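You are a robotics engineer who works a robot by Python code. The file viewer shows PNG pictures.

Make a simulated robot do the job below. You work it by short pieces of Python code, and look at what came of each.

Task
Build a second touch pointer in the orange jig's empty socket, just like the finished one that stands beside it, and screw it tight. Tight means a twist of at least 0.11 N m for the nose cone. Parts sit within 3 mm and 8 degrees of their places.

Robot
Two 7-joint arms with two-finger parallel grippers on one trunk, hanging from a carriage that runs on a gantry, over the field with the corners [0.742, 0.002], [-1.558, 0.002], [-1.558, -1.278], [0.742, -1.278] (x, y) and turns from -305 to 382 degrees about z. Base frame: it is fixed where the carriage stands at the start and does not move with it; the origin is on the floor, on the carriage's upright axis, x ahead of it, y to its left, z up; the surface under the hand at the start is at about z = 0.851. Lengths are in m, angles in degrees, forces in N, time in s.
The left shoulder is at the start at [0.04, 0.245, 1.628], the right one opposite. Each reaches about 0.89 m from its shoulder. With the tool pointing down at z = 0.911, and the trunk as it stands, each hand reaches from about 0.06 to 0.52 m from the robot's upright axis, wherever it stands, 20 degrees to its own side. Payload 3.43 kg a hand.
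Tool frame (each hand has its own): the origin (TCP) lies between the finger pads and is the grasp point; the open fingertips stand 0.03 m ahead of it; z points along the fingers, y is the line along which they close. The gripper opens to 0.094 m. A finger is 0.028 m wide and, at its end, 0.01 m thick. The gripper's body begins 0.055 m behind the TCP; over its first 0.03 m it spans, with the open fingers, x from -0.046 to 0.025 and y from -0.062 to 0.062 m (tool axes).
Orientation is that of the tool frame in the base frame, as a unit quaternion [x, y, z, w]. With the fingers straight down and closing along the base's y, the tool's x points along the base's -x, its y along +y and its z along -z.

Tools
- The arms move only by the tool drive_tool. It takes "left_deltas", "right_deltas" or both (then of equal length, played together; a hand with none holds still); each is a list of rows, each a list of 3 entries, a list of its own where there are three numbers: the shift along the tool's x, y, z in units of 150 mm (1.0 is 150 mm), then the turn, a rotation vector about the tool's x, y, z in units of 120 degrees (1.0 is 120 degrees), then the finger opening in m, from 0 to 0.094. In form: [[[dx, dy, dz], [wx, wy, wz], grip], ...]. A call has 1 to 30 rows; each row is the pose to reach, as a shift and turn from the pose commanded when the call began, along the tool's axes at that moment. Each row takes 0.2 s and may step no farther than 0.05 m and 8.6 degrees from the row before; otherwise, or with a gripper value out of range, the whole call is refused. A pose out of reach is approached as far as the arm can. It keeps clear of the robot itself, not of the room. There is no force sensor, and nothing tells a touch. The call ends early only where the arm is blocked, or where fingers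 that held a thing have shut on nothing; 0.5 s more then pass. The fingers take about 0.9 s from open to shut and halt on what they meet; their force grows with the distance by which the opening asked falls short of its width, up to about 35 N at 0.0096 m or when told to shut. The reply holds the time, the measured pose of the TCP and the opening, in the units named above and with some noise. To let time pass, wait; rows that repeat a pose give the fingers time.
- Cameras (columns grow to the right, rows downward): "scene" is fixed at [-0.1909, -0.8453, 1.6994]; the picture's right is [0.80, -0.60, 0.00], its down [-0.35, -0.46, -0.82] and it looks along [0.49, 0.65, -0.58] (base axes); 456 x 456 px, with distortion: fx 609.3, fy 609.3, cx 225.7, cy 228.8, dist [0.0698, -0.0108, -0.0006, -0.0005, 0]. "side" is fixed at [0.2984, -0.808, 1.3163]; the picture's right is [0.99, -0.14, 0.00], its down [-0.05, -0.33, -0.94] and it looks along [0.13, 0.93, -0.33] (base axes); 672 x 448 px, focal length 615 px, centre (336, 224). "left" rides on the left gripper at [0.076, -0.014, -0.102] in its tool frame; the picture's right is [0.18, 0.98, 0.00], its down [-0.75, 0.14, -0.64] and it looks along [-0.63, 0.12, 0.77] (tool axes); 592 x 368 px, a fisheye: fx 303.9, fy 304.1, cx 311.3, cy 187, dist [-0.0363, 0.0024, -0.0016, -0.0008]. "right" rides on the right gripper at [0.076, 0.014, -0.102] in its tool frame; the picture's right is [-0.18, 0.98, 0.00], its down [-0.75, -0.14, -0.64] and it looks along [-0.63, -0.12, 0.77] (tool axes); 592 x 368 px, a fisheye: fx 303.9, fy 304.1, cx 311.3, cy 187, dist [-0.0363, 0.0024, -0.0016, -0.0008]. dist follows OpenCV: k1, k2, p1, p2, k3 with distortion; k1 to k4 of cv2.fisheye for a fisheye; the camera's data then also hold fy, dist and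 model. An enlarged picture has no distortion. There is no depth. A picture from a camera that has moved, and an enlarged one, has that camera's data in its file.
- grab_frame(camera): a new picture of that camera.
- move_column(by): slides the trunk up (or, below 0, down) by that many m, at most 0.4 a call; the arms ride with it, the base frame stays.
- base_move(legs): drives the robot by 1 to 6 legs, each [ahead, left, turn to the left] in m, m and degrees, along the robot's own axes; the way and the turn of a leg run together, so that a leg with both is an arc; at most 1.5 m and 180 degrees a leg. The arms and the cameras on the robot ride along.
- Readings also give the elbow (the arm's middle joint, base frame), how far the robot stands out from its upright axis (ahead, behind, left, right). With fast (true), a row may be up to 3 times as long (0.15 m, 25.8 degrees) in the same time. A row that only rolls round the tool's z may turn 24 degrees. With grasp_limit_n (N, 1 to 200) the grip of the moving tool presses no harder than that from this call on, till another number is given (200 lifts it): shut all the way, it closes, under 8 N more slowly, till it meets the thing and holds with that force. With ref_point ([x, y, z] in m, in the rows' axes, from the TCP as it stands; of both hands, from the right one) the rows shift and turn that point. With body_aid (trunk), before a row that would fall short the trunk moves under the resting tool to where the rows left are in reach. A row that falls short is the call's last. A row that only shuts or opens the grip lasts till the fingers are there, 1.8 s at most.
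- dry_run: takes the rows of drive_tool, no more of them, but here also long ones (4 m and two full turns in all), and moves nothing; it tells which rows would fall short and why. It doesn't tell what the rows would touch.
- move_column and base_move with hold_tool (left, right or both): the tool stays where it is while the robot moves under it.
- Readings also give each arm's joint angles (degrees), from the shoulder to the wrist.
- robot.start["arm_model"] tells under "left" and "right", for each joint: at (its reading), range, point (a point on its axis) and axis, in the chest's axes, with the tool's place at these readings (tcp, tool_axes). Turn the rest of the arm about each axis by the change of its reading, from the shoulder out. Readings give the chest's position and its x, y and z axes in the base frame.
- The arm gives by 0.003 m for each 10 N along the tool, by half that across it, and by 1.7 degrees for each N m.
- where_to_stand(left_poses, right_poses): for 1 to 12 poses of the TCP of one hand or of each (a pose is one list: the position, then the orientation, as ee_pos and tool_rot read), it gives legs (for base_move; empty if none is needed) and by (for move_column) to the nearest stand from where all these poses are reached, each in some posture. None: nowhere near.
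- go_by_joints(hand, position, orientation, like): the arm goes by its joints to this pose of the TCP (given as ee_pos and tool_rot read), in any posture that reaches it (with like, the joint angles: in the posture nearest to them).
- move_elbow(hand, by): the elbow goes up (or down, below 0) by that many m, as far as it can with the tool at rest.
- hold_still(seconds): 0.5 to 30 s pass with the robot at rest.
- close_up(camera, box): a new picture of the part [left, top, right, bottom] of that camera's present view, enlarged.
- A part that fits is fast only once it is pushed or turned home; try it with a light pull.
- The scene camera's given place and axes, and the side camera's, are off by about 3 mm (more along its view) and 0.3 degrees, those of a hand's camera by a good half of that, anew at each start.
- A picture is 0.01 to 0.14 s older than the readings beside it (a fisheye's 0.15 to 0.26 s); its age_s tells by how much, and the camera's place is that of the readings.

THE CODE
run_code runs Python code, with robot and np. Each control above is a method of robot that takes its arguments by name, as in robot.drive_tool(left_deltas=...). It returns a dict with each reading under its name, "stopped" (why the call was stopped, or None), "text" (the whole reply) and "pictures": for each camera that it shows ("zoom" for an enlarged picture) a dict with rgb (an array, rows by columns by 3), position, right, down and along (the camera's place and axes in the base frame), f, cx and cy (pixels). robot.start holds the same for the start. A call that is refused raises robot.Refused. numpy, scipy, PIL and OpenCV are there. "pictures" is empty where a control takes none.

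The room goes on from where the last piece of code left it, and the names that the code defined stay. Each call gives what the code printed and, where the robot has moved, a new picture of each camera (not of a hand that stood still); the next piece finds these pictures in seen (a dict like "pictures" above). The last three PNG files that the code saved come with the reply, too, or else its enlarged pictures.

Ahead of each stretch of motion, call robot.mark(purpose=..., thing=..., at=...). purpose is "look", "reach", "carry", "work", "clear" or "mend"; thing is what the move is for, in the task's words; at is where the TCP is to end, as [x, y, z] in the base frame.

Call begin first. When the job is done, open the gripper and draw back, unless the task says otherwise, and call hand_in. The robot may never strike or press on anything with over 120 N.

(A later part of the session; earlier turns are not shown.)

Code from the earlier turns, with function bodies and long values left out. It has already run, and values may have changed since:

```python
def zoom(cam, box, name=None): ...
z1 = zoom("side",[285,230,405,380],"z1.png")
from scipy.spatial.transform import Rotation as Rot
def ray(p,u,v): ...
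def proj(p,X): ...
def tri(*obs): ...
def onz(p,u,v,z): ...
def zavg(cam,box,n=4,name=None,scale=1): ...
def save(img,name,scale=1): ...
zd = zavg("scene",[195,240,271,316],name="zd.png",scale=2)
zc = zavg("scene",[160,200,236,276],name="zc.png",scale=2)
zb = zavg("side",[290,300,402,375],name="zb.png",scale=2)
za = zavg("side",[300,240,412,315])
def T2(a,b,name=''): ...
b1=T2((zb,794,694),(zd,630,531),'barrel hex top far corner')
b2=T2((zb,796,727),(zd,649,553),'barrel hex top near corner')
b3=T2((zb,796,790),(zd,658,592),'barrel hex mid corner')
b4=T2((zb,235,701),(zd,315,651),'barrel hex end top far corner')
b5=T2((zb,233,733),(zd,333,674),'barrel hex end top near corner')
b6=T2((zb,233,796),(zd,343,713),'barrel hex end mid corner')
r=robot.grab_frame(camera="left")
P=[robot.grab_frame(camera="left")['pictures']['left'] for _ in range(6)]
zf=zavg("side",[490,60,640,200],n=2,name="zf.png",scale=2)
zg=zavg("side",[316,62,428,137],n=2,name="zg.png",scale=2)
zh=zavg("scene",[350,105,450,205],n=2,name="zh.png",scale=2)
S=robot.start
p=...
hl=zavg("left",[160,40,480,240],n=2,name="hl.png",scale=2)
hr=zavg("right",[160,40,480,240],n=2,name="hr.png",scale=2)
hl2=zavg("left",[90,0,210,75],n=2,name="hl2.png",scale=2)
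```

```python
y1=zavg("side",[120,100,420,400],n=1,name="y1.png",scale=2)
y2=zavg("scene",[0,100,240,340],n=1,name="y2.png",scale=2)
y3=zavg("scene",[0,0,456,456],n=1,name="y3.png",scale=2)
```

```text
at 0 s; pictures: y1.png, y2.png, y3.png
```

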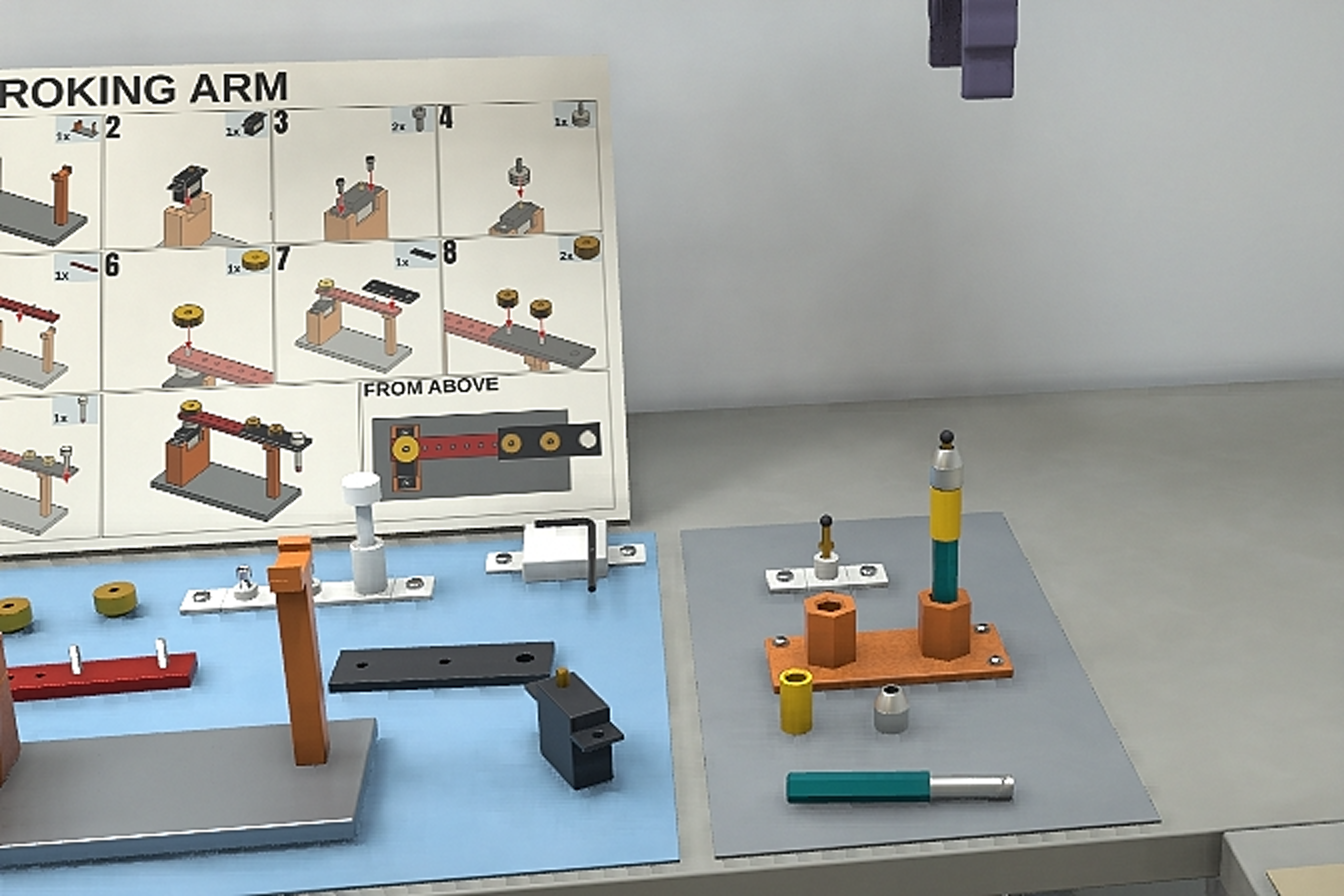

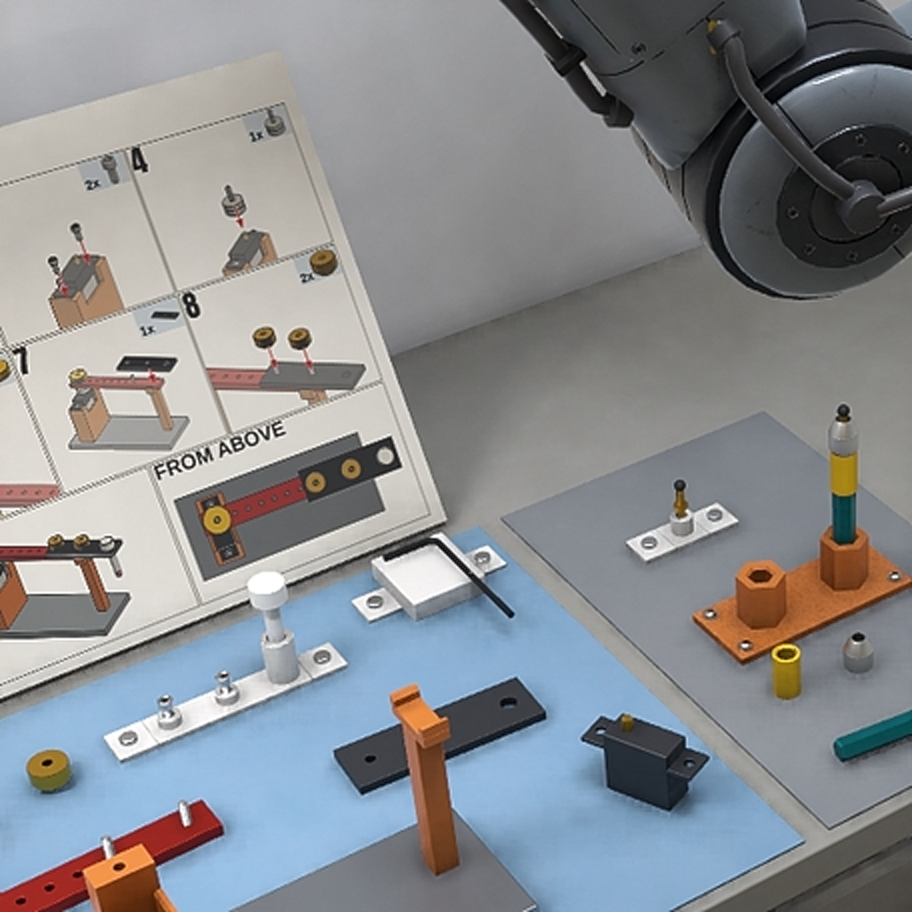

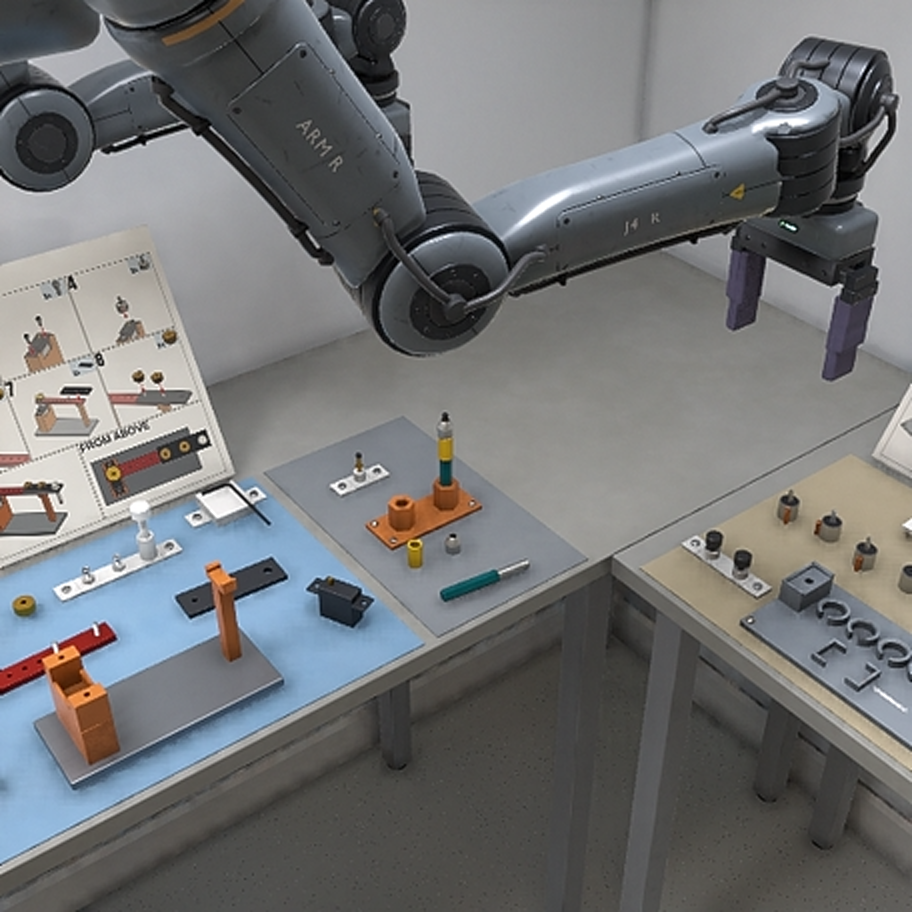

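```python
from scipy.optimize import least_squares
def ortho(p):
    M=np.array([p['right'],p['down'],p['along']]).T; U,_,V=np.linalg.svd(M); return U@V
CAM0={'side':(np.array(za['position']),ortho(za)),'scene':(np.array(zc['position']),ortho(zc))}
for h,sg in (('left',-1),('right',1)):
    CAM0[h]=(np.array([0.076,0.014*sg,-0.102]),ortho(dict(right=[-0.183*sg,0.983,0],down=[-0.753,-0.140*sg,-0.6428],along=[-0.6318,-0.118*sg,0.766])))
STOPS={}   # name -> (hand,pos,R,width)
def addstop(name,h,r): STOPS[name]=(h,np.array(r[h+'_ee_pos']),Rot.from_quat(r[h+'_tool_rot']).as_matrix(),r[h+'_width'])
addstop('L0','left',S); addstop('R0','right',S)
OBS=[]  # (cam or stop name, landmark, landmark's stop or None, xn, yn, sigma)
LM={}   # world landmarks
TL={}   # tool landmarks: name -> (prior, sigma, finger sign)
for sx in (-1,1):
    for sy in (-1,1): TL[f'pad{"+" if sx>0 else "-"}{"+" if sy>0 else "-"}']=(np.array([0.013*sx,0,0.0297]),0.0004,sy)
for i,y in enumerate((-0.039,-0.0215,0.0215,0.039)): TL[f'scr{i}']=(np.array([0.0235,y,-0.063]),0.001,0)
def ob(cam,p,lm,u,v,stop=None,sc=2,s=1.5):
    OBS.append((cam,lm,stop,(u/sc-p['cx'])/p['f'],(v/sc-p['cy'])/p['f'],s/sc/p['f']))
def W(lm,init,*obs):
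    LM.setdefault(lm,np.array(init,float))
    for o in obs: ob(o[0],o[1],lm,*o[2:])
W('ballF',[.456,.036,.975],('side',za,743,75),('scene',zc,752,99),('L0',hl2,331,284))
W('ballT',[.41,.135,.89],('side',za,261,412),('scene',zc,237,334))
W('pl+-',[.49,.01,.857],('side',zb,1129,286),('scene',zd,551,155),('L0',hl2,673,483))
W('pl--',[.37,.01,.857],('side',zb,173,352),('scene',zd,16,399))
W('sc+-',[.48,.017,.86],('side',zb,1060,237),('scene',zd,496,131),('L0',hl2,694,442))
W('sc++',[.48,.053,.86],('side',zb,1005,109),('L0',hl2,881,482))
W('sc-+',[.376,.053,.86],('side',zb,199,163),('scene',zc,333,728))
W('mat++',[.52,.2,.852],('side',za,966,374),('scene',zc,502,100),('L0',hl,499,321))
W('mat+-',[.52,-.13,.852],('side',z1,1196,868),('L0',hl2,66,557),('R0',hr,951,31),('scene',y3,588,559))
W('mat-+',[.33,.2,.852],('side',y1,680,531),('scene',y2,501,519))
W('mat--',[.33,-.13,.852],('side',y1,715,856),('scene',y2,830,827))
W('sleeve',[.375,-.02,.88],('side',zb,260.5,314),('scene',zd,153.5,379))
W('cone',[.42,-.03,.87],('side',zb,642,369),('scene',zd,380,332))
W('s-y',[.4,.02,.887],('side',zb,409,79),('scene',zc,545,654))
W('s-x-y',[.387,.028,.887],('side',zb,304,60),('scene',zc,461,658))
W('s+x-y',[.412,.028,.887],('side',zb,499,48),('scene',zc,572,609))
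W('b1',b1,('side',zb,794,694),('scene',zd,630,531))
W('b2',b2,('side',zb,796,727),('scene',zd,649,553))
W('b3',b3,('side',zb,796,790),('scene',zd,658,592))
W('b4',b4,('side',zb,235,701),('scene',zd,315,651))
W('b5',b5,('side',zb,233,733),('scene',zd,333,674))
W('b6',b6,('side',zb,233,796),('scene',zd,343,713))
W('sheetTR',[.3,.3,1.1],('side',y1,609,56),('scene',y2,283,52))
W('sheetBR',[.3,.2,.86],('side',y1,630,520),('scene',y2,445,520))
W('servo',[.27,-.05,.9],('side',y1,562,672),('scene',y2,627,717))
W('post',[.15,-.05,.95],('side',y1,295,540),('scene',y2,404,691))
W('whiteknob',[.15,.15,.92],('side',y1,361,479),('scene',y2,266,583))
W('tan1',[.55,-.18,.85],('scene',y3,640,567),('R0',hr,836,161),('side',y1,1266,868))
W('tan2',[.85,-.18,.85],('scene',y3,850,454),('R0',hr,829,781))
# tool landmarks (tool x = -base x)
for lm,a,b,c in [('pad++',(374,638),(155,555),(840,506)),('pad-+',(539,632),(250,515),(837,655)),('pad+-',(674,803),(552,767),(250,611)),('pad--',None,None,(308,741)),
                 ('scr3',(388,15),(214,131),(1064,947)),('scr2',(441,25),(290,167),(795,979)),('scr1',(586,53),(483,255),(208,1048)),('scr0',(652,66),(564,292),None)]:
    if a: ob('side',zf,lm,*a,stop='R0'); ob('scene',zh,lm,*b,stop='R0')
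    if c: ob('R0',hr,lm,*c,stop='R0')
for lm,a,c in [('pad++',(497,723),(868,592)),('pad-+',None,(807,724)),('pad+-',None,(259,487)),('pad--',None,(263,640)),
                 ('scr3',(438,91),None),('scr2',(458,103),(939,1045)),('scr1',(510,133),(309,976)),('scr0',(532,146),(20,943))]:
    if a: ob('side',zg,lm,*a,stop='L0')
    if c: ob('L0',hl,lm,*c,stop='L0')
EXTRA=[]
def BA(verbose=True,sp=0.0006,sr=0.1):
    global CAM,POSE,TLs
    cams=list(CAM0); stops=list(STOPS); lms=list(LM); tls=list(TL)
    def unpack(x):
        i=0;C={};P={};L={};T={}
        for c in cams: C[c]=(CAM0[c][0]+x[i:i+3],CAM0[c][1]@Rot.from_rotvec(x[i+3:i+6]).as_matrix()); i+=6
        for s in stops: P[s]=(STOPS[s][1]+x[i:i+3],STOPS[s][2]@Rot.from_rotvec(x[i+3:i+6]).as_matrix()); i+=6
        for l in lms: L[l]=LM[l]+x[i:i+3]; i+=3
        for t in tls: T[t]=TL[t][0]+x[i:i+3]; i+=3
        return C,P,L,T
    sig=[]
    for c in cams: sig+= [0.004]*3+[np.radians(.3)]*3 if c in('side','scene') else [0.002]*3+[np.radians(.2)]*3
    for s in stops: sig+=[sp]*3+[np.radians(sr)]*3
    for l in lms: sig+=[0.3]*3
    for t in tls: sig+=[TL[t][1]]*3
    sig=np.array(sig)
    def res(x):
        C,P,L,T=unpack(x); r=[]
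        for cam,lm,st,xn,yn,s in OBS:
            if cam in C: o,R=C[cam]
            else: m=C[STOPS[cam][0]]; o=P[cam][0]+P[cam][1]@m[0]; R=P[cam][1]@m[1]
            X=L[lm] if st is None else P[st][0]+P[st][1]@(T[lm]+np.array([0,TL[lm][2]*STOPS[st][3]/2,0]))
            c=R.T@(X-o); r+=[(c[0]/c[2]-xn)/s,(c[1]/c[2]-yn)/s]
        e=[]
        for f in EXTRA: e+=list(f(L))
        return np.concatenate([r,x/sig,e])
    sol=least_squares(res,np.zeros(len(sig)),x_scale=np.minimum(sig,0.005),loss='soft_l1',f_scale=2)
    CAM,POSE,L,TLs=unpack(sol.x); r=res(sol.x)
    cov=np.linalg.inv(sol.jac.T@sol.jac); sd=np.sqrt(np.diag(cov))
    LM.update(L)
    if verbose:
        for k,c in enumerate(cams): print(c,(sol.x[6*k:6*k+3]*1000).round(1),np.degrees(sol.x[6*k+3:6*k+6]).round(2))
        for k,s in enumerate(stops): j=6*(k+len(cams)); print(s,(sol.x[j:j+3]*1000).round(1),np.degrees(sol.x[j+3:j+6]).round(2))
        for k,l in enumerate(lms):
            if verbose is True or l in verbose: j=6*(len(cams)+len(stops))+3*k; print(l,L[l],(sd[j:j+3]*1000).round(1))
        for k,o in enumerate(OBS):
            if np.hypot(*r[2*k:2*k+2])>2.5: print('  big',o[:3],r[2*k:2*k+2].round(1))
        print('rms',np.sqrt(np.mean(r[:2*len(OBS)]**2)))
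EXTRA.append(lambda L:[(L[a][2]-L['mat++'][2])/0.0005 for a in('mat+-','mat-+','mat--','tan1','tan2')])
BA(); print(TLs)
```

```text
side [ 2.5  4.4 -4.1] [ 0.2  -0.03  0.07]
scene [ 1.9  2.6 -2.5] [ 0.15 -0.28  0.03]
left [-3.1 -0.4  2.5] [-0.03 -0.34  0.15]
right [ 0.7  0.5 -0.3] [ 0.27 -0.06  0.31]
L0 [-0.5 -0.4 -0. ] [0.03 0.01 0.16]
R0 [0.4 0.3 0.2] [-0.01 -0.    0.02]
ballF [0.4574 0.0416 0.9773] [0.7 0.7 0.6]
ballT [0.4075 0.141  0.8909] [0.8 1.2 0.9]
pl+- [0.489  0.016  0.8581] [0.8 0.9 0.8]
pl-- [0.3663 0.0153 0.8588] [0.9 1.1 1. ]
sc+- [0.4814 0.0236 0.8619] [0.8 0.9 0.8]
sc++ [0.4813 0.0599 0.8617] [0.8 0.9 0.8]
sc-+ [0.3738 0.0594 0.8619] [0.9 1.1 1. ]
mat++ [0.5274 0.2259 0.8526] [0.9 1.1 0.9]
mat+- [ 0.5264 -0.1203  0.8522] [0.9 1.  0.9]
mat-+ [0.3275 0.2239 0.8526] [1.1 1.9 1. ]
mat-- [ 0.3285 -0.1202  0.8527] [1.  1.3 1. ]
sleeve [ 0.3744 -0.0171  0.8809] [0.8 1.  0.9]
cone [ 0.4201 -0.0224  0.8728] [0.8 1.  0.9]
s-y [0.3975 0.024  0.8902] [0.8 1.1 0.9]
s-x-y [0.3851 0.033  0.8893] [0.8 1.1 0.9]
s+x-y [0.4101 0.0335 0.8889] [0.8 1.1 0.9]
b1 [ 0.4282 -0.0847  0.8647] [0.9 1.  0.9]
b2 [ 0.4273 -0.0911  0.8645] [0.9 1.  0.9]
b3 [ 0.4268 -0.0946  0.8584] [0.9 1.  0.9]
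b4 [ 0.3651 -0.0775  0.865 ] [0.9 1.  0.9]
b5 [ 0.3642 -0.0839  0.8648] [0.9 1.  0.9]
b6 [ 0.3638 -0.0874  0.8588] [0.9 1.  1. ]
sheetTR [0.2979 0.3838 1.1151] [1.2 3.1 1.4]
sheetBR [0.2977 0.2405 0.8549] [1.3 2.9 1.9]
servo [ 0.264  -0.0293  0.8984] [1.1 2.  1.6]
post [ 0.1487 -0.0182  0.9677] [1.1 1.8 1.4]
whiteknob [0.1523 0.1605 0.9229] [1.1 2.4 1.7]
tan1 [ 0.5604 -0.1634  0.8529] [1.  1.1 1. ]
tan2 [ 0.9033 -0.1643  0.8526] [2.3 1.6 1. ]
  big ('side', 'mat+-', None) [ 2.2 -1.2]
rms 0.4951728585928089
{'pad--': array([-0.0132, -0.0007,  0.0294]), 'pad-+': array([-0.0135,  0.0005,  0.0298]), 'pad+-': array([ 0.0133, -0.0008,  0.0299]), 'pad++': array([0.0131, 0.0007, 0.03  ]), 'scr0': array([ 0.0241, -0.039 , -0.0636]), 'scr1': array([ 0.0241, -0.0214, -0.0637]), 'scr2': array([ 0.0243,  0.0216, -0.0637]), 'scr3': array([ 0.0243,  0.0392, -0.0638])}
at 0 s; pictures: none, as the robot has not moved
```

```python
AM=S['arm_model']
def fk(h,q,chest):
    m=AM[h]; R=np.eye(3); t=np.zeros(3); pts=[]
    for i in range(7):
        p=np.array(m['point'][i]); a=np.array(m['axis'][i]); a=a/np.linalg.norm(a)
        pts.append(R@p+t+chest)
        Ri=Rot.from_rotvec(a*np.radians(q[i]-m['at'][i])).as_matrix()
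        t=t+R@(p-Ri@p); R=R@Ri
    return R@np.array(m['tcp'])+t+chest, R@np.array(m['tool_axes']).T, np.array(pts)
RD=np.diag([-1.,1,-1])
def ori(yaw,pitch=0,roll=0):
    # pitch>0: fingers point ahead along the yaw direction
    return Rot.from_euler('z',yaw,degrees=True).as_matrix()@Rot.from_euler('y',-pitch,degrees=True).as_matrix()@Rot.from_euler('x',roll,degrees=True).as_matrix()@RD
def ik(h,p,R,chest,q2,q0=None):
    m=AM[h]; lo,hi=np.array(m['range']).T
    q0=np.array(m['at']) if q0 is None else q0
    def f(q):
        P,Q,_=fk(h,q,chest); return np.concatenate([(P-p)*1000,np.degrees(Rot.from_matrix(Q@R.T).as_rotvec())*3,[(q[1]-q2)*0.05]])
    s=least_squares(f,q0,bounds=(lo,hi)); return s.x,np.linalg.norm(s.fun[:6])
def pose7(p,R): return [float(x) for x in list(p)+list(Rot.from_matrix(R).as_quat())]
def corr(p,cam):
    q=dict(p)
    if cam in CAM: o,R=CAM[cam]
    else: m=CAM[STOPS[cam][0]]; o=POSE[cam][0]+POSE[cam][1]@m[0]; R=POSE[cam][1]@m[1]
    q.update(position=o,right=R[:,0],down=R[:,1],along=R[:,2]); return q
def ony(p,u,v,y):
    o,d=ray(p,u,v); return o+d*(y-o[1])/d[1]
A=corr(za,'side'); yF=LM['ballF'][1]
print('sleeve bottom',ony(A,370,246,yF-0.0077),'sleeve top',ony(A,370,146.5,yF-0.0077),'cone bottom',ony(A,371,143.5,yF-0.0085),'cone shoulder',ony(A,371,101.5,yF-0.0085),'cone top',ony(A,371.5,59,yF))
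yT=LM['ballT'][1]
print('flange bottom',ony(A,131,263.5,yT-0.0043),'flange top',ony(A,131,257,yT-0.0043),'holder top',ony(A,131,277,yT),'holder bottom',ony(A,131,323,yT-0.007))
for tilt,dz in ((45,.2),(40,.18),(40,.17),(36,.16)):
    ch=np.array([0,0,1.628-dz]); print('tilt',tilt,'dz',dz)
    P=[('pick',np.array([0.425,-0.088,0.885]),ori(-6.5,-tilt)),('place',np.array([0.373,0.04,0.925]),ori(0,90-tilt)),('place up',np.array([0.373,0.04,0.965]),ori(0,90-tilt)),
       ('sleeve',np.array([0.374,-0.017,0.895]),ori(0)),('top',np.array([0.3975,0.04,1.02]),ori(0)),('tip',np.array([0.4075,0.141,0.905]),ori(0)),('tip t',np.array([0.40,0.133,0.905]),ori(45,25))]
    for n,p,R in P:
        q,e=ik('right',p,R,ch,0); print('  ',n,q.round(0),round(e,1),'elbow',fk('right',q,ch)[2][3].round(3),'j5',fk('right',q,ch)[2][4].round(3))
    print(robot.where_to_stand(right_poses=[pose7(p,R) for n,p,R in P])['text'])
```

```text
sleeve bottom [0.4564 0.0339 0.9238] sleeve top [0.456  0.0339 0.9511] cone bottom [0.4561 0.0331 0.9523] cone shoulder [0.456  0.0331 0.9636] cone top [0.4575 0.0416 0.9716]
flange bottom [0.407  0.1367 0.8751] flange top [0.407  0.1367 0.8771] holder top [0.4074 0.141  0.8689] holder bottom [0.4065 0.134  0.8579]
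tilt 45 dz 0.2
   pick [  36.  -13.  -14.   30.   41. -115.  -18.] 0.0 elbow [ 0.256 -0.161  1.18 ] j5 [ 0.49  -0.073  1.044]
   place [  55.    3. -110.   92.  -62.  -81.  172.] 0.0 elbow [ 0.311 -0.236  1.223] j5 [0.284 0.029 1.122]
   place up [ 46.   6. -94.  96. -78. -89. 172.] 0.0 elbow [ 0.283 -0.253  1.19 ] j5 [0.293 0.029 1.155]
   sleeve [  3.  -0. -41.  91.  24. -94.  16.] 0.0 elbow [ 0.083 -0.223  1.091] j5 [ 0.299 -0.039  1.079]
   top [  22.   -1.  -56.   95.   45. -115.   13.] 0.0 elbow [ 0.181 -0.213  1.12 ] j5 [0.328 0.025 1.177]
   tip [ 21. -17. -40.  60. -29. -87.  72.] 0.0 elbow [ 0.178 -0.125  1.141] j5 [0.383 0.067 1.099]
   tip t [ 14.   0. -54.  83. -17. -65.  28.] 0.0 elbow [ 0.142 -0.221  1.105] j5 [0.317 0.003 1.08 ]
legs: [[0.0, 0.0, 15.0]]
by: -0.3
tilt 40 dz 0.18
   pick [  28.  -13.   -9.   42.   21. -111.   -0.] 0.0 elbow [ 0.224 -0.168  1.173] j5 [ 0.473 -0.093  1.056]
   place [  43.    6. -124.   86.   63.  -80.   62.] 0.0 elbow [ 0.259 -0.254  1.188] j5 [ 0.194 -0.028  1.028]
   place up [  48.    2. -129.   90.   84.  -87.   45.] 0.0 elbow [ 0.278 -0.234  1.205] j5 [ 0.189 -0.015  1.047]
   sleeve [  2.  -1. -35.  89.   4. -91.  32.] 0.0 elbow [ 0.076 -0.221  1.111] j5 [ 0.307 -0.058  1.084]
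   top [  25.   -1.  -63.   90.   61. -115.    2.] 0.0 elbow [ 0.197 -0.213  1.148] j5 [0.327 0.038 1.177]
   tip [ 30. -17. -45.  48. -52. -76.  98.] 0.0 elbow [ 0.22  -0.126  1.186] j5 [0.418 0.066 1.113]
   tip t [ 15.   0. -55.  79. -15. -62.  27.] 0.0 elbow [ 0.145 -0.22   1.125] j5 [0.315 0.004 1.084]
legs: [[0.15, 0.0, 0.0]]
by: -0.2
tilt 40 dz 0.17
   pick [  29.  -13.   -4.   40.    9. -108.   10.] 0.0 elbow [ 0.225 -0.169  1.183] j5 [ 0.474 -0.106  1.059]
   place [  43.    6. -125.   85.   57.  -80.   68.] 0.0 elbow [ 0.261 -0.255  1.199] j5 [ 0.198 -0.031  1.034]
   place up [  45.    4. -126.   89.   80.  -84.   47.] 0.0 elbow [ 0.268 -0.242  1.205] j5 [ 0.187 -0.016  1.052]
   sleeve [ 14.  -0. -31.  76. -75. -82. 105.] 0.0 elbow [ 0.149 -0.23   1.136] j5 [ 0.394 -0.092  1.095]
   top [  26.   -1.  -65.   87.   68. -115.   -4.] 0.0 elbow [ 0.201 -0.211  1.161] j5 [0.327 0.045 1.177]
   tip [ 29. -17. -46.  48. -46. -76.  92.] 0.0 elbow [ 0.215 -0.126  1.192] j5 [0.411 0.065 1.114]
   tip t [ 15.   0. -56.  77. -15. -60.  28.] 0.0 elbow [ 0.147 -0.22   1.136] j5 [0.315 0.004 1.087]
legs: [[0.15, 0.0, 0.0]]
by: -0.2
tilt 36 dz 0.16
   pick [  26.  -13.   -4.   44.    5. -106.   13.] 0.0 elbow [ 0.212 -0.171  1.184] j5 [ 0.463 -0.11   1.065]
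   place [  48.    2. -134.   83.   51.  -83.   83.] 0.0 elbow [ 0.279 -0.235  1.226] j5 [ 0.206 -0.037  1.035]
   place up [  51.    0. -136.   87.   73.  -87.   63.] 0.0 elbow [ 0.287 -0.225  1.235] j5 [ 0.195 -0.029  1.05 ]
   sleeve [ 10.  -0. -30.  78. -59. -84.  88.] 0.0 elbow [ 0.126 -0.231  1.139] j5 [ 0.372 -0.095  1.093]
   top [  27.   -2.  -67.   84.   74. -115.   -9.] 0.0 elbow [ 0.205 -0.206  1.173] j5 [0.327 0.051 1.177]
   tip [ 29. -17. -47.  47. -42. -75.  89.] 0.0 elbow [ 0.214 -0.125  1.202] j5 [0.406 0.066 1.116]
   tip t [ 16.   0. -57.  75. -15. -59.  28.] 0.0 elbow [ 0.15  -0.22   1.147] j5 [0.316 0.004 1.089]
legs: [[0.15, 0.0, 0.0]]
by: -0.2
at 0 s; pictures: scene, side
```

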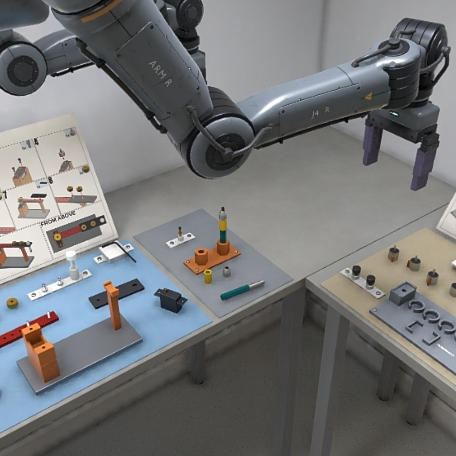

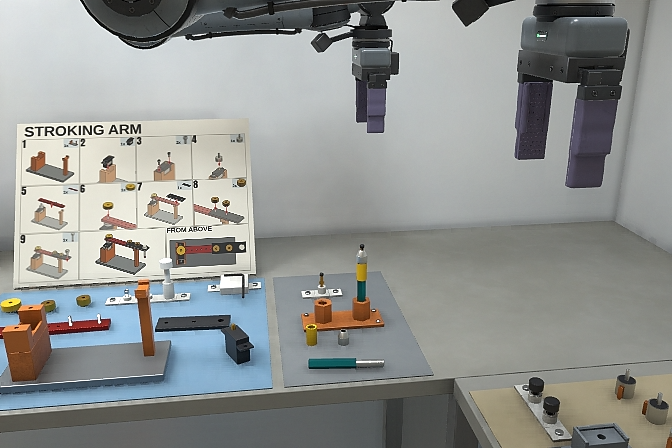

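```python
from scipy.spatial.transform import Slerp
CMD={h:[np.array(AM[h]['tcp'])+np.array([0,0,1.628]),np.array(AM[h]['tool_axes']).T] for h in ('left','right')}
for h in CMD: CMD[h][1]=Rot.from_matrix(CMD[h][1]).as_matrix()
def row(h,p,R,g):
    p0,R0=CMD[h]
    return [[float(x) for x in R0.T@(np.asarray(p)-p0)/0.15],[float(x) for x in np.degrees(Rot.from_matrix(R0.T@R).as_rotvec())/120],float(g)]
def dry(h,poses,dz=0):
    r=robot.dry_run(**{h+'_deltas':[row(h,np.asarray(p)+[0,0,dz],R,0.04) for p,R in poses]}); return r
for tilt,dz in ((45,.2),(40,.17),(36,.16),(30,.13)):
  for yaw in (0,60):
    c,s=np.cos(np.radians(yaw)),np.sin(np.radians(yaw))
    P=[(np.array([0.44,-0.09,0.93]),ori(-6.5,-tilt)),(np.array([0.425,-0.088,0.885]),ori(-6.5,-tilt)),(np.array([0.425,-0.088,0.93]),ori(-6.5,-tilt+10)),(np.array([0.3975-.025*c,0.04-.025*s,0.965]),ori(yaw,90-tilt)),(np.array([0.3975-.025*c,0.04-.025*s,0.92]),ori(yaw,90-tilt))]
    r=dry('right',P,dz); print(tilt,dz,yaw,r['text'])
print(r.keys())
```

```text
45 0.2 0 right hand would fall short: row 1, 2, 3, 4 (row 1: the arm would meet the robot's body; short by 0.196 m and 35.0 degrees; another posture of the arm reaches the last pose; with body_aid the robot looks for a place from which the rows are in reach)
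45 0.2 60 right hand would fall short: row 1, 2, 3, 4, 5 (row 1: the arm would meet the robot's body; short by 0.196 m and 35.0 degrees; another posture of the arm reaches the last pose; with body_aid the robot looks for a place from which the rows are in reach)
40 0.17 0 right hand would fall short: row 1, 3, 4, 5 (row 1: the arm would meet the robot's body; short by 0.145 m and 22.0 degrees; another posture of the arm reaches the last pose; with body_aid the robot looks for a place from which the rows are in reach)
40 0.17 60 right hand would fall short: row 1, 3, 4, 5 (row 1: the arm would meet the robot's body; short by 0.145 m and 22.0 degrees; another posture of the arm reaches the last pose; with body_aid the robot looks for a place from which the rows are in reach)
36 0.16 0 right hand would fall short: row 3, 4, 5 (row 3: the arm would meet the robot's body; short by 0.031 m and 7.0 degrees; another posture of the arm reaches the last pose; with body_aid the robot looks for a place from which the rows are in reach)
36 0.16 60 right hand would fall short: row 3, 4, 5 (row 3: the arm would meet the robot's body; short by 0.031 m and 7.0 degrees; another posture of the arm reaches the last pose; with body_aid the robot looks for a place from which the rows are in reach)
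30 0.13 0 every row is in reach
30 0.13 60 every row is in reach
dict_keys(['stopped', 'text', 'every row is in reach', 'pictures'])
at 0 s; pictures: scene, side
```

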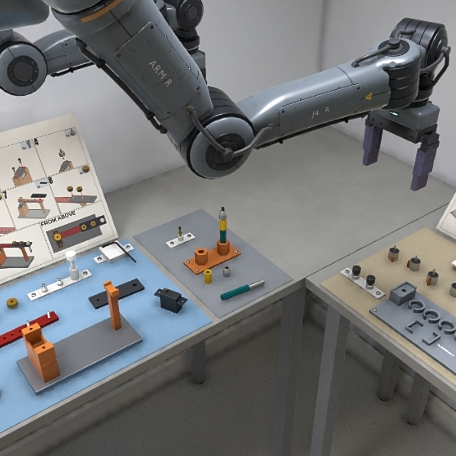

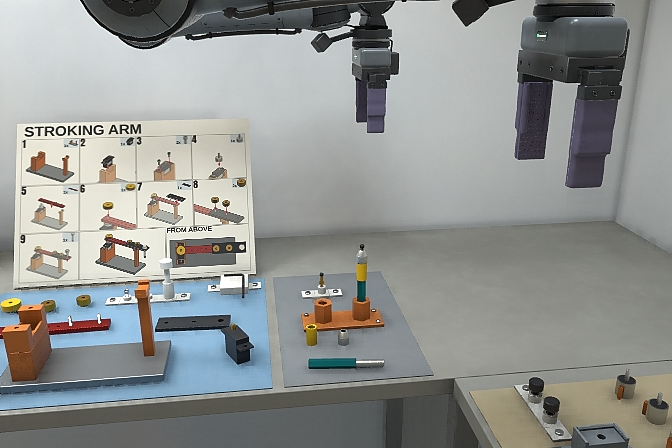

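```python
def dry(h,poses,off=(0,0,0)):
    return robot.dry_run(**{h+'_deltas':[row(h,np.asarray(p)+off,R,0.04) for p,R in poses]})['text']
def seq(tilt,bx):
    return [(np.array([0.47+bx,-0.11,1.04]),ori(-6.5,-5)),(np.array([0.47,-0.11,1.04]),ori(-6.5,-5)),(np.array([0.44,-0.09,0.92]),ori(-6.5,-tilt)),(np.array([0.425,-0.088,0.883]),ori(-6.5,-tilt)),(np.array([0.42,-0.085,0.93]),ori(-6.5,-tilt+10)),
       (np.array([0.373,0.04,0.965]),ori(0,90-tilt)),(np.array([0.373,0.04,0.92]),ori(0,90-tilt)),(np.array([0.35,0.04,0.96]),ori(0,90-tilt)),
       (np.array([0.374,-0.017,0.97]),ori(0)),(np.array([0.374,-0.017,0.895]),ori(0)),(np.array([0.3975,0.04,1.02]),ori(0)),(np.array([0.4075,0.141,0.96]),ori(0)),(np.array([0.4075,0.141,0.903]),ori(0)),
       (np.array([0.3975,0.04,1.03]),ori(0)),(np.array([0.42,-0.022,0.883]),ori(0)),(np.array([0.3975,0.04,1.02]),ori(0)),(np.array([0.3975,0.04,.985]),ori(0)),(np.array([0.3975,0.04,.985]),ori(-80))]
for bx in (0.2,0.24,0.28,0.32):
    for tilt in (40,45):
        print(bx,tilt,dry('right',seq(tilt,bx),np.array([-bx,0,0])))
def ik2(h,p,R,chest,q0):
    m=AM[h]; lo,hi=np.array(m['range']).T
    def f(q):
        P,Q,_=fk(h,q,chest); return np.concatenate([(P-p)*1000,np.degrees(Rot.from_matrix(Q@R.T).as_rotvec())*3,(q-q0)*0.02,(q-(lo+hi)/2)/(hi-lo)*1.0])
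    s=least_squares(f,np.clip(q0,lo+.01,hi-.01),bounds=(lo,hi)); return s.x,np.linalg.norm(s.fun[:6])
sc0=S['pictures']['scene']
for bx in (0.24,0.3):
    q=np.array(AM['right']['at']); ch=np.array([bx,0,1.628])
    for p,R in seq(45,bx):
        q,e=ik2('right',p,R,ch,q); J=fk('right',q,ch)[2]; print(p,q.round(0),round(e,1),'elb',J[3].round(2),proj(sc0,J[3]).round(),'j5',J[4].round(3),proj(sc0,J[4]).round())
```

```text
0.2 40 right hand would fall short: row 12, 13 (row 12: the arm would meet the robot's body; short by 0.01 m and 0.0 degrees; another posture of the arm reaches the last pose; with body_aid the robot looks for a place from which the rows are in reach)
0.2 45 right hand would fall short: row 12, 13 (row 12: the arm would meet the robot's body; short by 0.006 m and 0.0 degrees; another posture of the arm reaches the last pose; with body_aid the robot looks for a place from which the rows are in reach)
0.24 40 right hand would fall short: row 7, 12, 13 (row 7: the arm would meet the robot's body; short by 0.018 m and 0.0 degrees; another posture of the arm reaches the last pose; with body_aid the robot looks for a place from which the rows are in reach)
0.24 45 right hand would fall short: row 13 (row 13: the arm would meet the robot's body; short by 0.047 m and 0.0 degrees; another posture of the arm reaches the last pose; with body_aid the robot looks for a place from which the rows are in reach)
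0.28 40 right hand would fall short: row 7, 8, 13 (row 7: the arm would meet the robot's body; short by 0.034 m and 0.0 degrees; another posture of the arm reaches the last pose; with body_aid the robot looks for a place from which the rows are in reach)
0.28 45 right hand would fall short: row 13 (row 13: the arm would meet the robot's body; short by 0.029 m and 0.0 degrees; another posture of the arm reaches the last pose; with body_aid the robot looks for a place from which the rows are in reach)
0.32 40 right hand would fall short: row 7, 8, 13 (row 7: the arm would meet the robot's body; short by 0.044 m and 1.0 degrees; another posture of the arm reaches the last pose; with body_aid the robot looks for a place from which the rows are in reach)
0.32 45 right hand would fall short: row 7, 13 (row 7: the arm would meet the robot's body; short by 0.022 m and 0.0 degrees; another posture of the arm reaches the last pose; with body_aid the robot looks for a place from which the rows are in reach)
[ 0.71 -0.11  1.04] [ 14.  -4. -13.  68. -13. -87.  34.] 0.0 elb [ 0.39 -0.21  1.31] [282. 113.] j5 [ 0.658 -0.147  1.239] [365.  99.]
[ 0.47 -0.11  1.04] [-22.   9. -25. 107.  -9. -87.  42.] 0.0 elb [ 0.18 -0.28  1.31] [193. 176.] j5 [ 0.424 -0.158  1.239] [274. 135.]
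[ 0.44 -0.09  0.92] [  1. -11.  -3.  50. -12. -96.  26.] 0.0 elb [ 0.32 -0.18  1.3 ] [230. 125.] j5 [ 0.515 -0.133  1.098] [298. 184.]
[ 0.425 -0.088  0.883] [  6. -10.  -3.  34.  -9. -86.  24.] 0.0 elb [ 0.35 -0.18  1.3 ] [248. 117.] j5 [ 0.509 -0.129  1.072] [294. 196.]
[ 0.42  -0.085  0.93 ] [-11.  -9. -10.  68.  -9. -92.  27.] 0.0 elb [ 0.25 -0.19  1.29] [196. 141.] j5 [ 0.466 -0.126  1.123] [277. 179.]
[0.373 0.04  0.965] [-33. -10. -49.  65.  50.   4.   9.] 0.0 elb [ 0.12 -0.17  1.34] [103. 130.] j5 [0.188 0.041 1.159] [ 96. 171.]
[0.373 0.04  0.92 ] [-28. -15. -44.  49.  47.  12.  14.] 0.0 elb [ 0.15 -0.14  1.33] [116. 122.] j5 [0.195 0.044 1.119] [102. 188.]
[0.35 0.04 0.96] [-35. -11. -48.  63.  49.   8.   9.] 0.0 elb [ 0.11 -0.16  1.35] [ 94. 126.] j5 [0.169 0.042 1.157] [ 87. 175.]
[ 0.374 -0.017  0.97 ] [-32.  -8. -38.  88.  49. -56. -14.] 0.0 elb [ 0.13 -0.18  1.33] [115. 137.] j5 [ 0.311 -0.002  1.203] [167. 138.]
[ 0.374 -0.017  0.895] [-26. -12. -29.  71.  34. -47.  -3.] 0.0 elb [ 0.16 -0.16  1.32] [131. 134.] j5 [ 0.317 -0.014  1.138] [175. 172.]
[0.3975 0.04   1.02  ] [-26. -14. -47.  87.  69. -60. -25.] 0.0 elb [ 0.16 -0.14  1.33] [123. 124.] j5 [0.336 0.068 1.249] [157.  98.]
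[0.4075 0.141  0.96  ] [-13. -23. -50.  56.  47. -55.   7.] 0.0 elb [ 0.23 -0.09  1.33] [150.  99.] j5 [0.344 0.133 1.194] [145. 113.]
[0.4075 0.141  0.903 ] [ -5. -23. -51.  39.  29. -50.  29.] 0.0 elb [ 0.27 -0.09  1.33] [174.  95.] j5 [0.355 0.112 1.143] [157. 139.]
[0.3975 0.04   1.03  ] [ -8.   8. -70.  94.  42. -82.  29.] 0.0 elb [ 0.24 -0.26  1.29] [223. 165.] j5 [0.33  0.002 1.231] [174. 121.]
[ 0.42  -0.022  0.883] [-12.   2. -46.  68.  14. -57.  34.] 0.0 elb [ 0.23 -0.23  1.29] [204. 159.] j5 [ 0.366 -0.059  1.116] [212. 184.]
[0.3975 0.04   1.02  ] [ -8.   9. -69.  94.  26. -81.  43.] 0.0 elb [ 0.25 -0.27  1.29] [231. 167.] j5 [ 0.341 -0.013  1.222] [185. 127.]
[0.3975 0.04   0.985 ] [ -9.   7. -65.  87.  22. -76.  44.] 0.0 elb [ 0.24 -0.26  1.29] [220. 164.] j5 [ 0.343 -0.012  1.195] [186. 140.]
[0.3975 0.04   0.985 ] [-20.  -6. -52.  82.  53. -65.  80.] 0.0 elb [ 0.18 -0.18  1.31] [156. 144.] j5 [0.327 0.04  1.208] [162. 125.]
[ 0.77 -0.11  1.04] [ 14.  -4. -13.  68. -13. -87.  34.] 0.0 elb [ 0.45 -0.21  1.31] [311. 104.] j5 [ 0.718 -0.147  1.239] [387.  91.]
[ 0.47 -0.11  1.04] [-28.  16. -32. 112.  -6. -83.  47.] 0.0 elb [ 0.21 -0.32  1.32] [229. 168.] j5 [ 0.429 -0.163  1.243] [278. 133.]
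[ 0.44 -0.09  0.92] [-10. -10.  -5.  60. -12. -96.  26.] 0.0 elb [ 0.32 -0.18  1.29] [231. 127.] j5 [ 0.515 -0.133  1.098] [298. 184.]
[ 0.425 -0.088  0.883] [ -5. -10.  -6.  48. -10. -87.  25.] 0.0 elb [ 0.34 -0.19  1.29] [245. 124.] j5 [ 0.508 -0.131  1.07 ] [294. 197.]
[ 0.42  -0.085  0.93 ] [-20.  -7. -12.  75.  -9. -90.  28.] 0.0 elb [ 0.26 -0.2   1.3 ] [204. 137.] j5 [ 0.468 -0.128  1.125] [278. 178.]
[0.373 0.04  0.965] [-40. -11. -47.  63.  49.  13.   9.] 0.0 elb [ 0.15 -0.16  1.36] [119. 108.] j5 [0.197 0.043 1.165] [100. 166.]
[0.373 0.04  0.92 ] [-33. -17. -40.  46.  46.  21.  13.] 0.0 elb [ 0.19 -0.13  1.35] [134. 102.] j5 [0.206 0.046 1.125] [107. 183.]
[0.35 0.04 0.96] [-41. -13. -44.  60.  48.  18.   9.] 0.0 elb [ 0.14 -0.15  1.37] [112. 102.] j5 [0.179 0.044 1.164] [ 91. 170.]
[ 0.374 -0.017  0.97 ] [-41. -10. -35.  91.  48. -48. -16.] 0.0 elb [ 0.14 -0.17  1.36] [120. 111.] j5 [ 0.318 -0.001  1.212] [170. 133.]
[ 0.374 -0.017  0.895] [-34. -12. -29.  73.  34. -41.  -5.] 0.0 elb [ 0.18 -0.16  1.34] [142. 116.] j5 [ 0.323 -0.012  1.144] [178. 168.]
[0.3975 0.04   1.02  ] [-38. -17. -43.  91.  65. -49. -28.] 0.0 elb [ 0.16 -0.13  1.36] [119.  96.] j5 [0.345 0.067 1.261] [161.  91.]
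[0.4075 0.141  0.96  ] [-21. -23. -51.  58.  52. -49.   4.] 0.0 elb [ 0.25 -0.09  1.34] [160.  90.] j5 [0.348 0.137 1.201] [145. 108.]
[0.4075 0.141  0.903 ] [-13. -23. -52.  42.  36. -46.  24.] 0.0 elb [ 0.29 -0.09  1.33] [183.  90.] j5 [0.356 0.119 1.147] [155. 135.]
[0.3975 0.04   1.03  ] [-13.   6. -77.  93.  64. -77.  13.] 0.0 elb [ 0.27 -0.25  1.3 ] [234. 152.] j5 [0.323 0.023 1.237] [164. 114.]
[ 0.42  -0.022  0.883] [-20.   1. -46.  70.  23. -53.  26.] 0.0 elb [ 0.24 -0.23  1.3 ] [210. 148.] j5 [ 0.364 -0.049  1.12 ] [208. 180.]
[0.3975 0.04   1.02  ] [-10.  10. -78.  94.  46. -79.  33.] 0.0 elb [ 0.29 -0.27  1.29] [255. 157.] j5 [ 0.333 -0.002  1.225] [177. 124.]
[0.3975 0.04   0.985 ] [-14.   8. -72.  88.  38. -73.  35.] 0.0 elb [ 0.27 -0.26  1.3 ] [239. 155.] j5 [ 0.337 -0.003  1.198] [180. 137.]
[0.3975 0.04   0.985 ] [-28.  -7. -53.  84.  56. -58.  76.] 0.0 elb [ 0.2  -0.18  1.33] [163. 129.] j5 [0.331 0.045 1.216] [163. 120.]
at 0 s; pictures: scene, side
```

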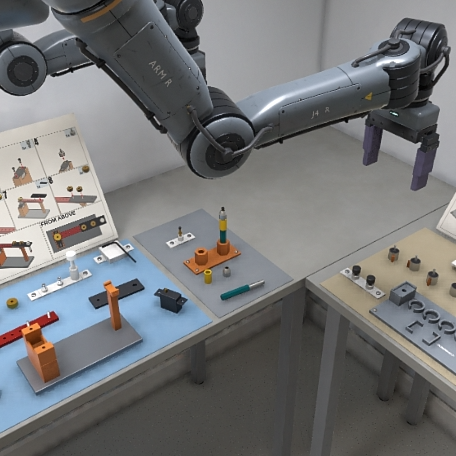

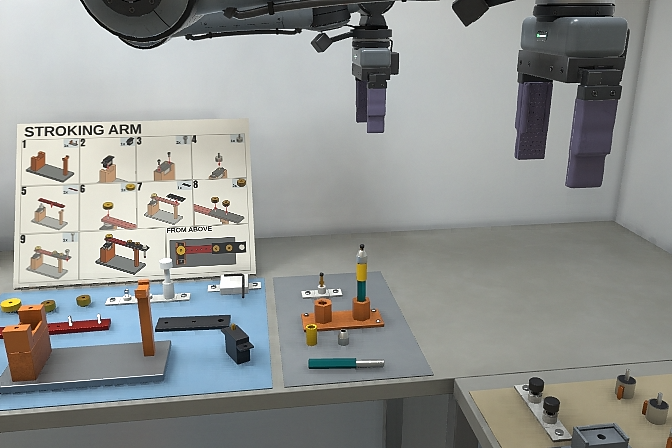

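```python
Y1=corr(y1,'side'); Y3=corr(y3,'scene')
print('wall',onz(Y1,315,206,0.851),onz(Y1,660,189,0.851),onz(Y3,320,117,0.851),onz(Y3,450,182,0.851))
def dry_stand(poses,bx,by,hd,dz):
    Rz=Rot.from_euler('z',hd,degrees=True).as_matrix()
    return dry('right',[(Rz.T@(p-np.array([bx,by,-dz])),Rz.T@R) for p,R in poses])
for st in [(0.2,0,10,0),(0.2,0,15,0),(0.17,0,20,0),(0.2,0,20,0),(0.24,0,20,0),(0.17,0,25,0),(0.2,-0.02,25,0),(0.24,0,0,0.04),(0.2,0,15,0.03)]:
    print(st,dry_stand(seq(45,0)[1:],*st))
```

```text
wall [0.3008 0.4411 0.851 ] [0.8162 0.4412 0.851 ] [1.1346 0.4351 0.851 ] [ 1.1296 -0.0666  0.851 ]
(0.2, 0, 10, 0) right hand would fall short: row 12 (row 12: the arm would meet the robot's body; short by 0.019 m and 0.0 degrees; another posture of the arm reaches the last pose; with body_aid the robot looks for a place from which the rows are in reach)
(0.2, 0, 15, 0) every row is in reach
(0.17, 0, 20, 0) every row is in reach
(0.2, 0, 20, 0) right hand would fall short: row 2, 4 (row 2: the arm would meet the robot's body; short by 0.067 m and 21.0 degrees; another posture of the arm reaches the last pose; with body_aid the robot looks for a place from which the rows are in reach)
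(0.24, 0, 20, 0) right hand would fall short: row 2 (row 2: the arm would meet the robot's body; short by 0.071 m and 23.0 degrees; another posture of the arm reaches the last pose; with body_aid the robot looks for a place from which the rows are in reach)
(0.17, 0, 25, 0) right hand would fall short: row 2, 4 (row 2: the arm would meet the robot's body; short by 0.086 m and 27.0 degrees; another posture of the arm reaches the last pose; with body_aid the robot looks for a place from which the rows are in reach)
(0.2, -0.02, 25, 0) right hand would fall short: row 2 (row 2: the arm would meet the robot's body; short by 0.084 m and 27.0 degrees; another posture of the arm reaches the last pose; with body_aid the robot looks for a place from which the rows are in reach)
(0.24, 0, 0, 0.04) right hand would fall short: row 2, 3, 11 (row 2: the arm would meet the robot's body; short by 0.049 m and 16.0 degrees; another posture of the arm reaches the last pose; with body_aid the robot looks for a place from which the rows are in reach)
(0.2, 0, 15, 0.03) right hand would fall short: row 2, 4 (row 2: the arm would meet the robot's body; short by 0.073 m and 23.0 degrees; another posture of the arm reaches the last pose; with body_aid the robot looks for a place from which the rows are in reach)
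at 0 s; pictures: scene, side
```

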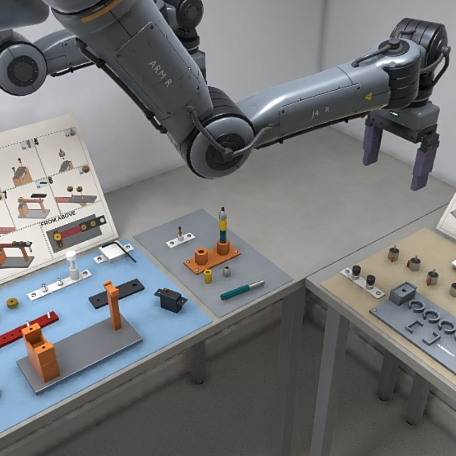

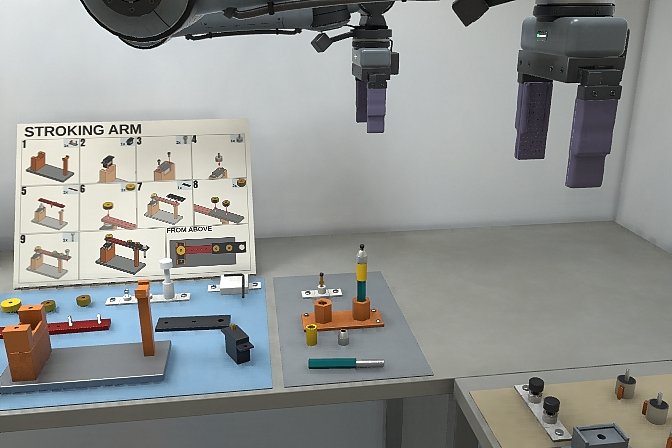

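```python
def seq2(tilt,bx,ty,tp):
    s=seq(tilt,bx); Rt=ori(ty,tp); c=np.array([0.4075,0.141,0.885])-0.03*Rt[:,2]
    s[11]=(c+[0,0,0.05],Rt); s[12]=(c,Rt); s[13]=(np.array([0.385,0.04,1.02]),ori(0,tp)); return s[:-1]
for bx in (0.18,0.2,0.22):
    for tilt,ty,tp in ((42,45,20),(42,60,15),(42,30,25)):
        print(bx,tilt,ty,tp,dry('right',seq2(tilt,bx,ty,tp),np.array([-bx,0,0])))
```

```text
0.18 42 45 20 every row is in reach
0.18 42 60 15 every row is in reach
0.18 42 30 25 every row is in reach
0.2 42 45 20 every row is in reach
0.2 42 60 15 every row is in reach
0.2 42 30 25 every row is in reach
0.22 42 45 20 every row is in reach
0.22 42 60 15 every row is in reach
0.22 42 30 25 every row is in reach
at 0 s; pictures: scene, side
```

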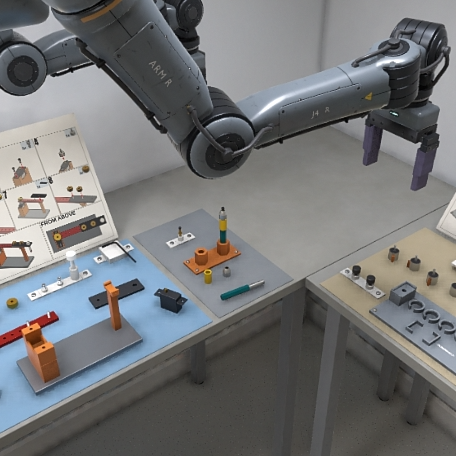

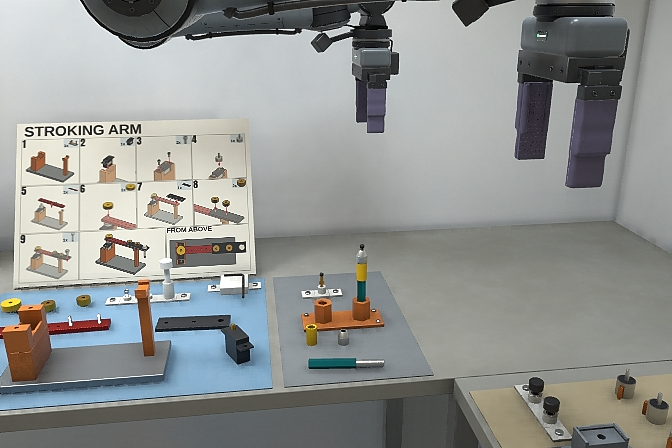

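```python
from scipy.interpolate import PchipInterpolator
GRIP={'left':0.094,'right':0.094}; LOG=[]
def plan(h,wps,v=0.022,w=6.0,nmin=2):
    # wps: (p,R,grip or None); smooth path with eased ends
    p0,R0=CMD[h]; P=[p0]; V=[np.zeros(3)]; G=[GRIP[h]]; t=[0]; Rp=R0
    for wp in wps:
        p,R=np.asarray(wp[0],float),wp[1]; g=wp[2] if len(wp)>2 and wp[2] is not None else G[-1]
        k=wp[3] if len(wp)>3 else 1
        t.append(t[-1]+k*max(np.linalg.norm(p-P[-1])/v,np.degrees(Rot.from_matrix(Rp.T@R).magnitude())/w,0.3))
        P.append(p); V.append(Rot.from_matrix(R0.T@R).as_rotvec()); G.append(g); Rp=R
    f=PchipInterpolator(t,np.c_[P,V,G]); n=int(min(30,max(nmin,np.ceil(t[-1]*1.35))))
    u=(np.arange(n)+0.5)/n; sp=np.minimum(1,np.minimum(u,1-u)/0.25+0.1); s=np.cumsum(sp)/sp.sum()*t[-1]
    return [(x[:3],R0@Rot.from_rotvec(x[3:6]).as_matrix(),float(np.clip(x[6],0,0.094))) for x in f(np.minimum(s,t[-1]))]
def report(h,r):
    global last; last=r
    p=np.array(r[h+'_ee_pos']); R=Rot.from_quat(r[h+'_tool_rot']).as_matrix()
    e=(p-CMD[h][0])*1000; a=np.degrees(Rot.from_matrix(R@CMD[h][1].T).as_rotvec()); LOG.append((h,CMD[h][0].copy(),CMD[h][1].copy(),r))
    print('t',r['clock'],'stop',r['stopped'],'pos',p,'err mm',e.round(1),'deg',a.round(2),'w',r[h+'_width'],'q',r[h+'_joint angles'],'chest',r['chest position'])
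def run(h,rows,**kw):
    r=robot.drive_tool(**{h+'_deltas':[row(h,*x) for x in rows]},**kw)
    CMD[h]=[np.array(rows[-1][0]),np.array(rows[-1][1])]; GRIP[h]=rows[-1][2]; report(h,r)
    if r['stopped']: print(r['text'])
    return r
def chk(h,rows): return robot.dry_run(**{h+'_deltas':[row(h,*x) for x in rows]})['text']
def mark(pu,th,at): robot.mark(purpose=pu,thing=th,at=[float(x) for x in at])
rows=plan('right',[([0.47,-0.098,1.035],ori(-6.5,-8),0.04)],v=0.03)
t=chk('right',rows); print(len(rows),t)
if 'every row' in t:
    mark('reach','barrel of the touch pointer',[0.43,-0.088,0.883])
    r=run('right',rows); print(r['text'])
    if not r['stopped']:
        r=robot.base_move(legs=[[0.21,0,0]],hold_tool='right'); report('right',r); print(r['text'])
```

```text
13 every row is in reach
t 3.0 stop None pos [ 0.4706 -0.0989  1.0346] err mm [ 0.6 -0.9 -0.4] deg [-0.11 -0.3   0.18] w 0.0411 q [16.0, -5.8, -12.5, 63.5, -15.5, -87.6, 35.4] chest [0.0003, -0.0007, 1.6282]
clock: 3.0
left_ee_pos: [0.5059, 0.2457, 1.1491]
left_tool_rot: [-0.001, 1.0, 0.0, 0.0]
left_width: 0.0937
left_joint angles: [12.5, 0.5, -1.4, 87.9, 4.4, -100.4, -3.0]
left_elbow: [0.1445, 0.2477, 1.3033]
right_ee_pos: [0.4706, -0.0989, 1.0346]
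right_tool_rot: [0.055, 0.996, 0.003, -0.067]
right_width: 0.0411
right_joint angles: [16.0, -5.8, -12.5, 63.5, -15.5, -87.6, 35.4]
right_elbow: [0.1628, -0.2063, 1.3135]
right joints allow a turn about the tool's z of: [90.0, -340.0]
trunk travel left (down, up): [-0.781, 0.0]
robot x, y, heading: [-0.0017, -0.001, 0.1]
stands out: [0.552, 0.094, 0.308, 0.309]
chest position: [0.0003, -0.0007, 1.6282]
chest axes: [[1.0, 0.0, 0.0], [0.0, 1.0, 0.0001], [0.0, -0.0001, 1.0]]
t 7.8 stop None pos [ 0.4712 -0.099   1.0345] err mm [ 1.2 -1.  -0.5] deg [-0.11 -0.3   0.3 ] w 0.0411 q [-17.4, 3.1, -21.8, 100.4, -14.0, -89.9, 42.1] chest [0.2118, -0.0011, 1.629]
clock: 7.8
left_ee_pos: [0.7158, 0.2454, 1.1486]
left_tool_rot: [-0.001, 1.0, 0.0, 0.0]
left_width: 0.0937
left_joint angles: [12.5, 0.5, -1.4, 87.9, 4.4, -100.4, -3.0]
left_elbow: [0.3559, 0.2496, 1.3035]
right_ee_pos: [0.4712, -0.099, 1.0345]
right_tool_rot: [0.054, 0.996, 0.003, -0.067]
right_width: 0.0411
right_joint angles: [-17.4, 3.1, -21.8, 100.4, -14.0, -89.9, 42.1]
right_elbow: [0.1752, -0.2543, 1.2951]
trunk travel left (down, up): [-0.781, 0.0]
robot x, y, heading: [0.2096, 0.001, -0.0]
stands out: [0.551, 0.103, 0.308, 0.316]
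chest position: [0.2118, -0.0011, 1.629]
chest axes: [[1.0, 0.0, 0.0001], [0.0, 1.0, 0.0], [-0.0001, 0.0, 1.0]]
at 8 s; pictures: scene, right, left, side
```

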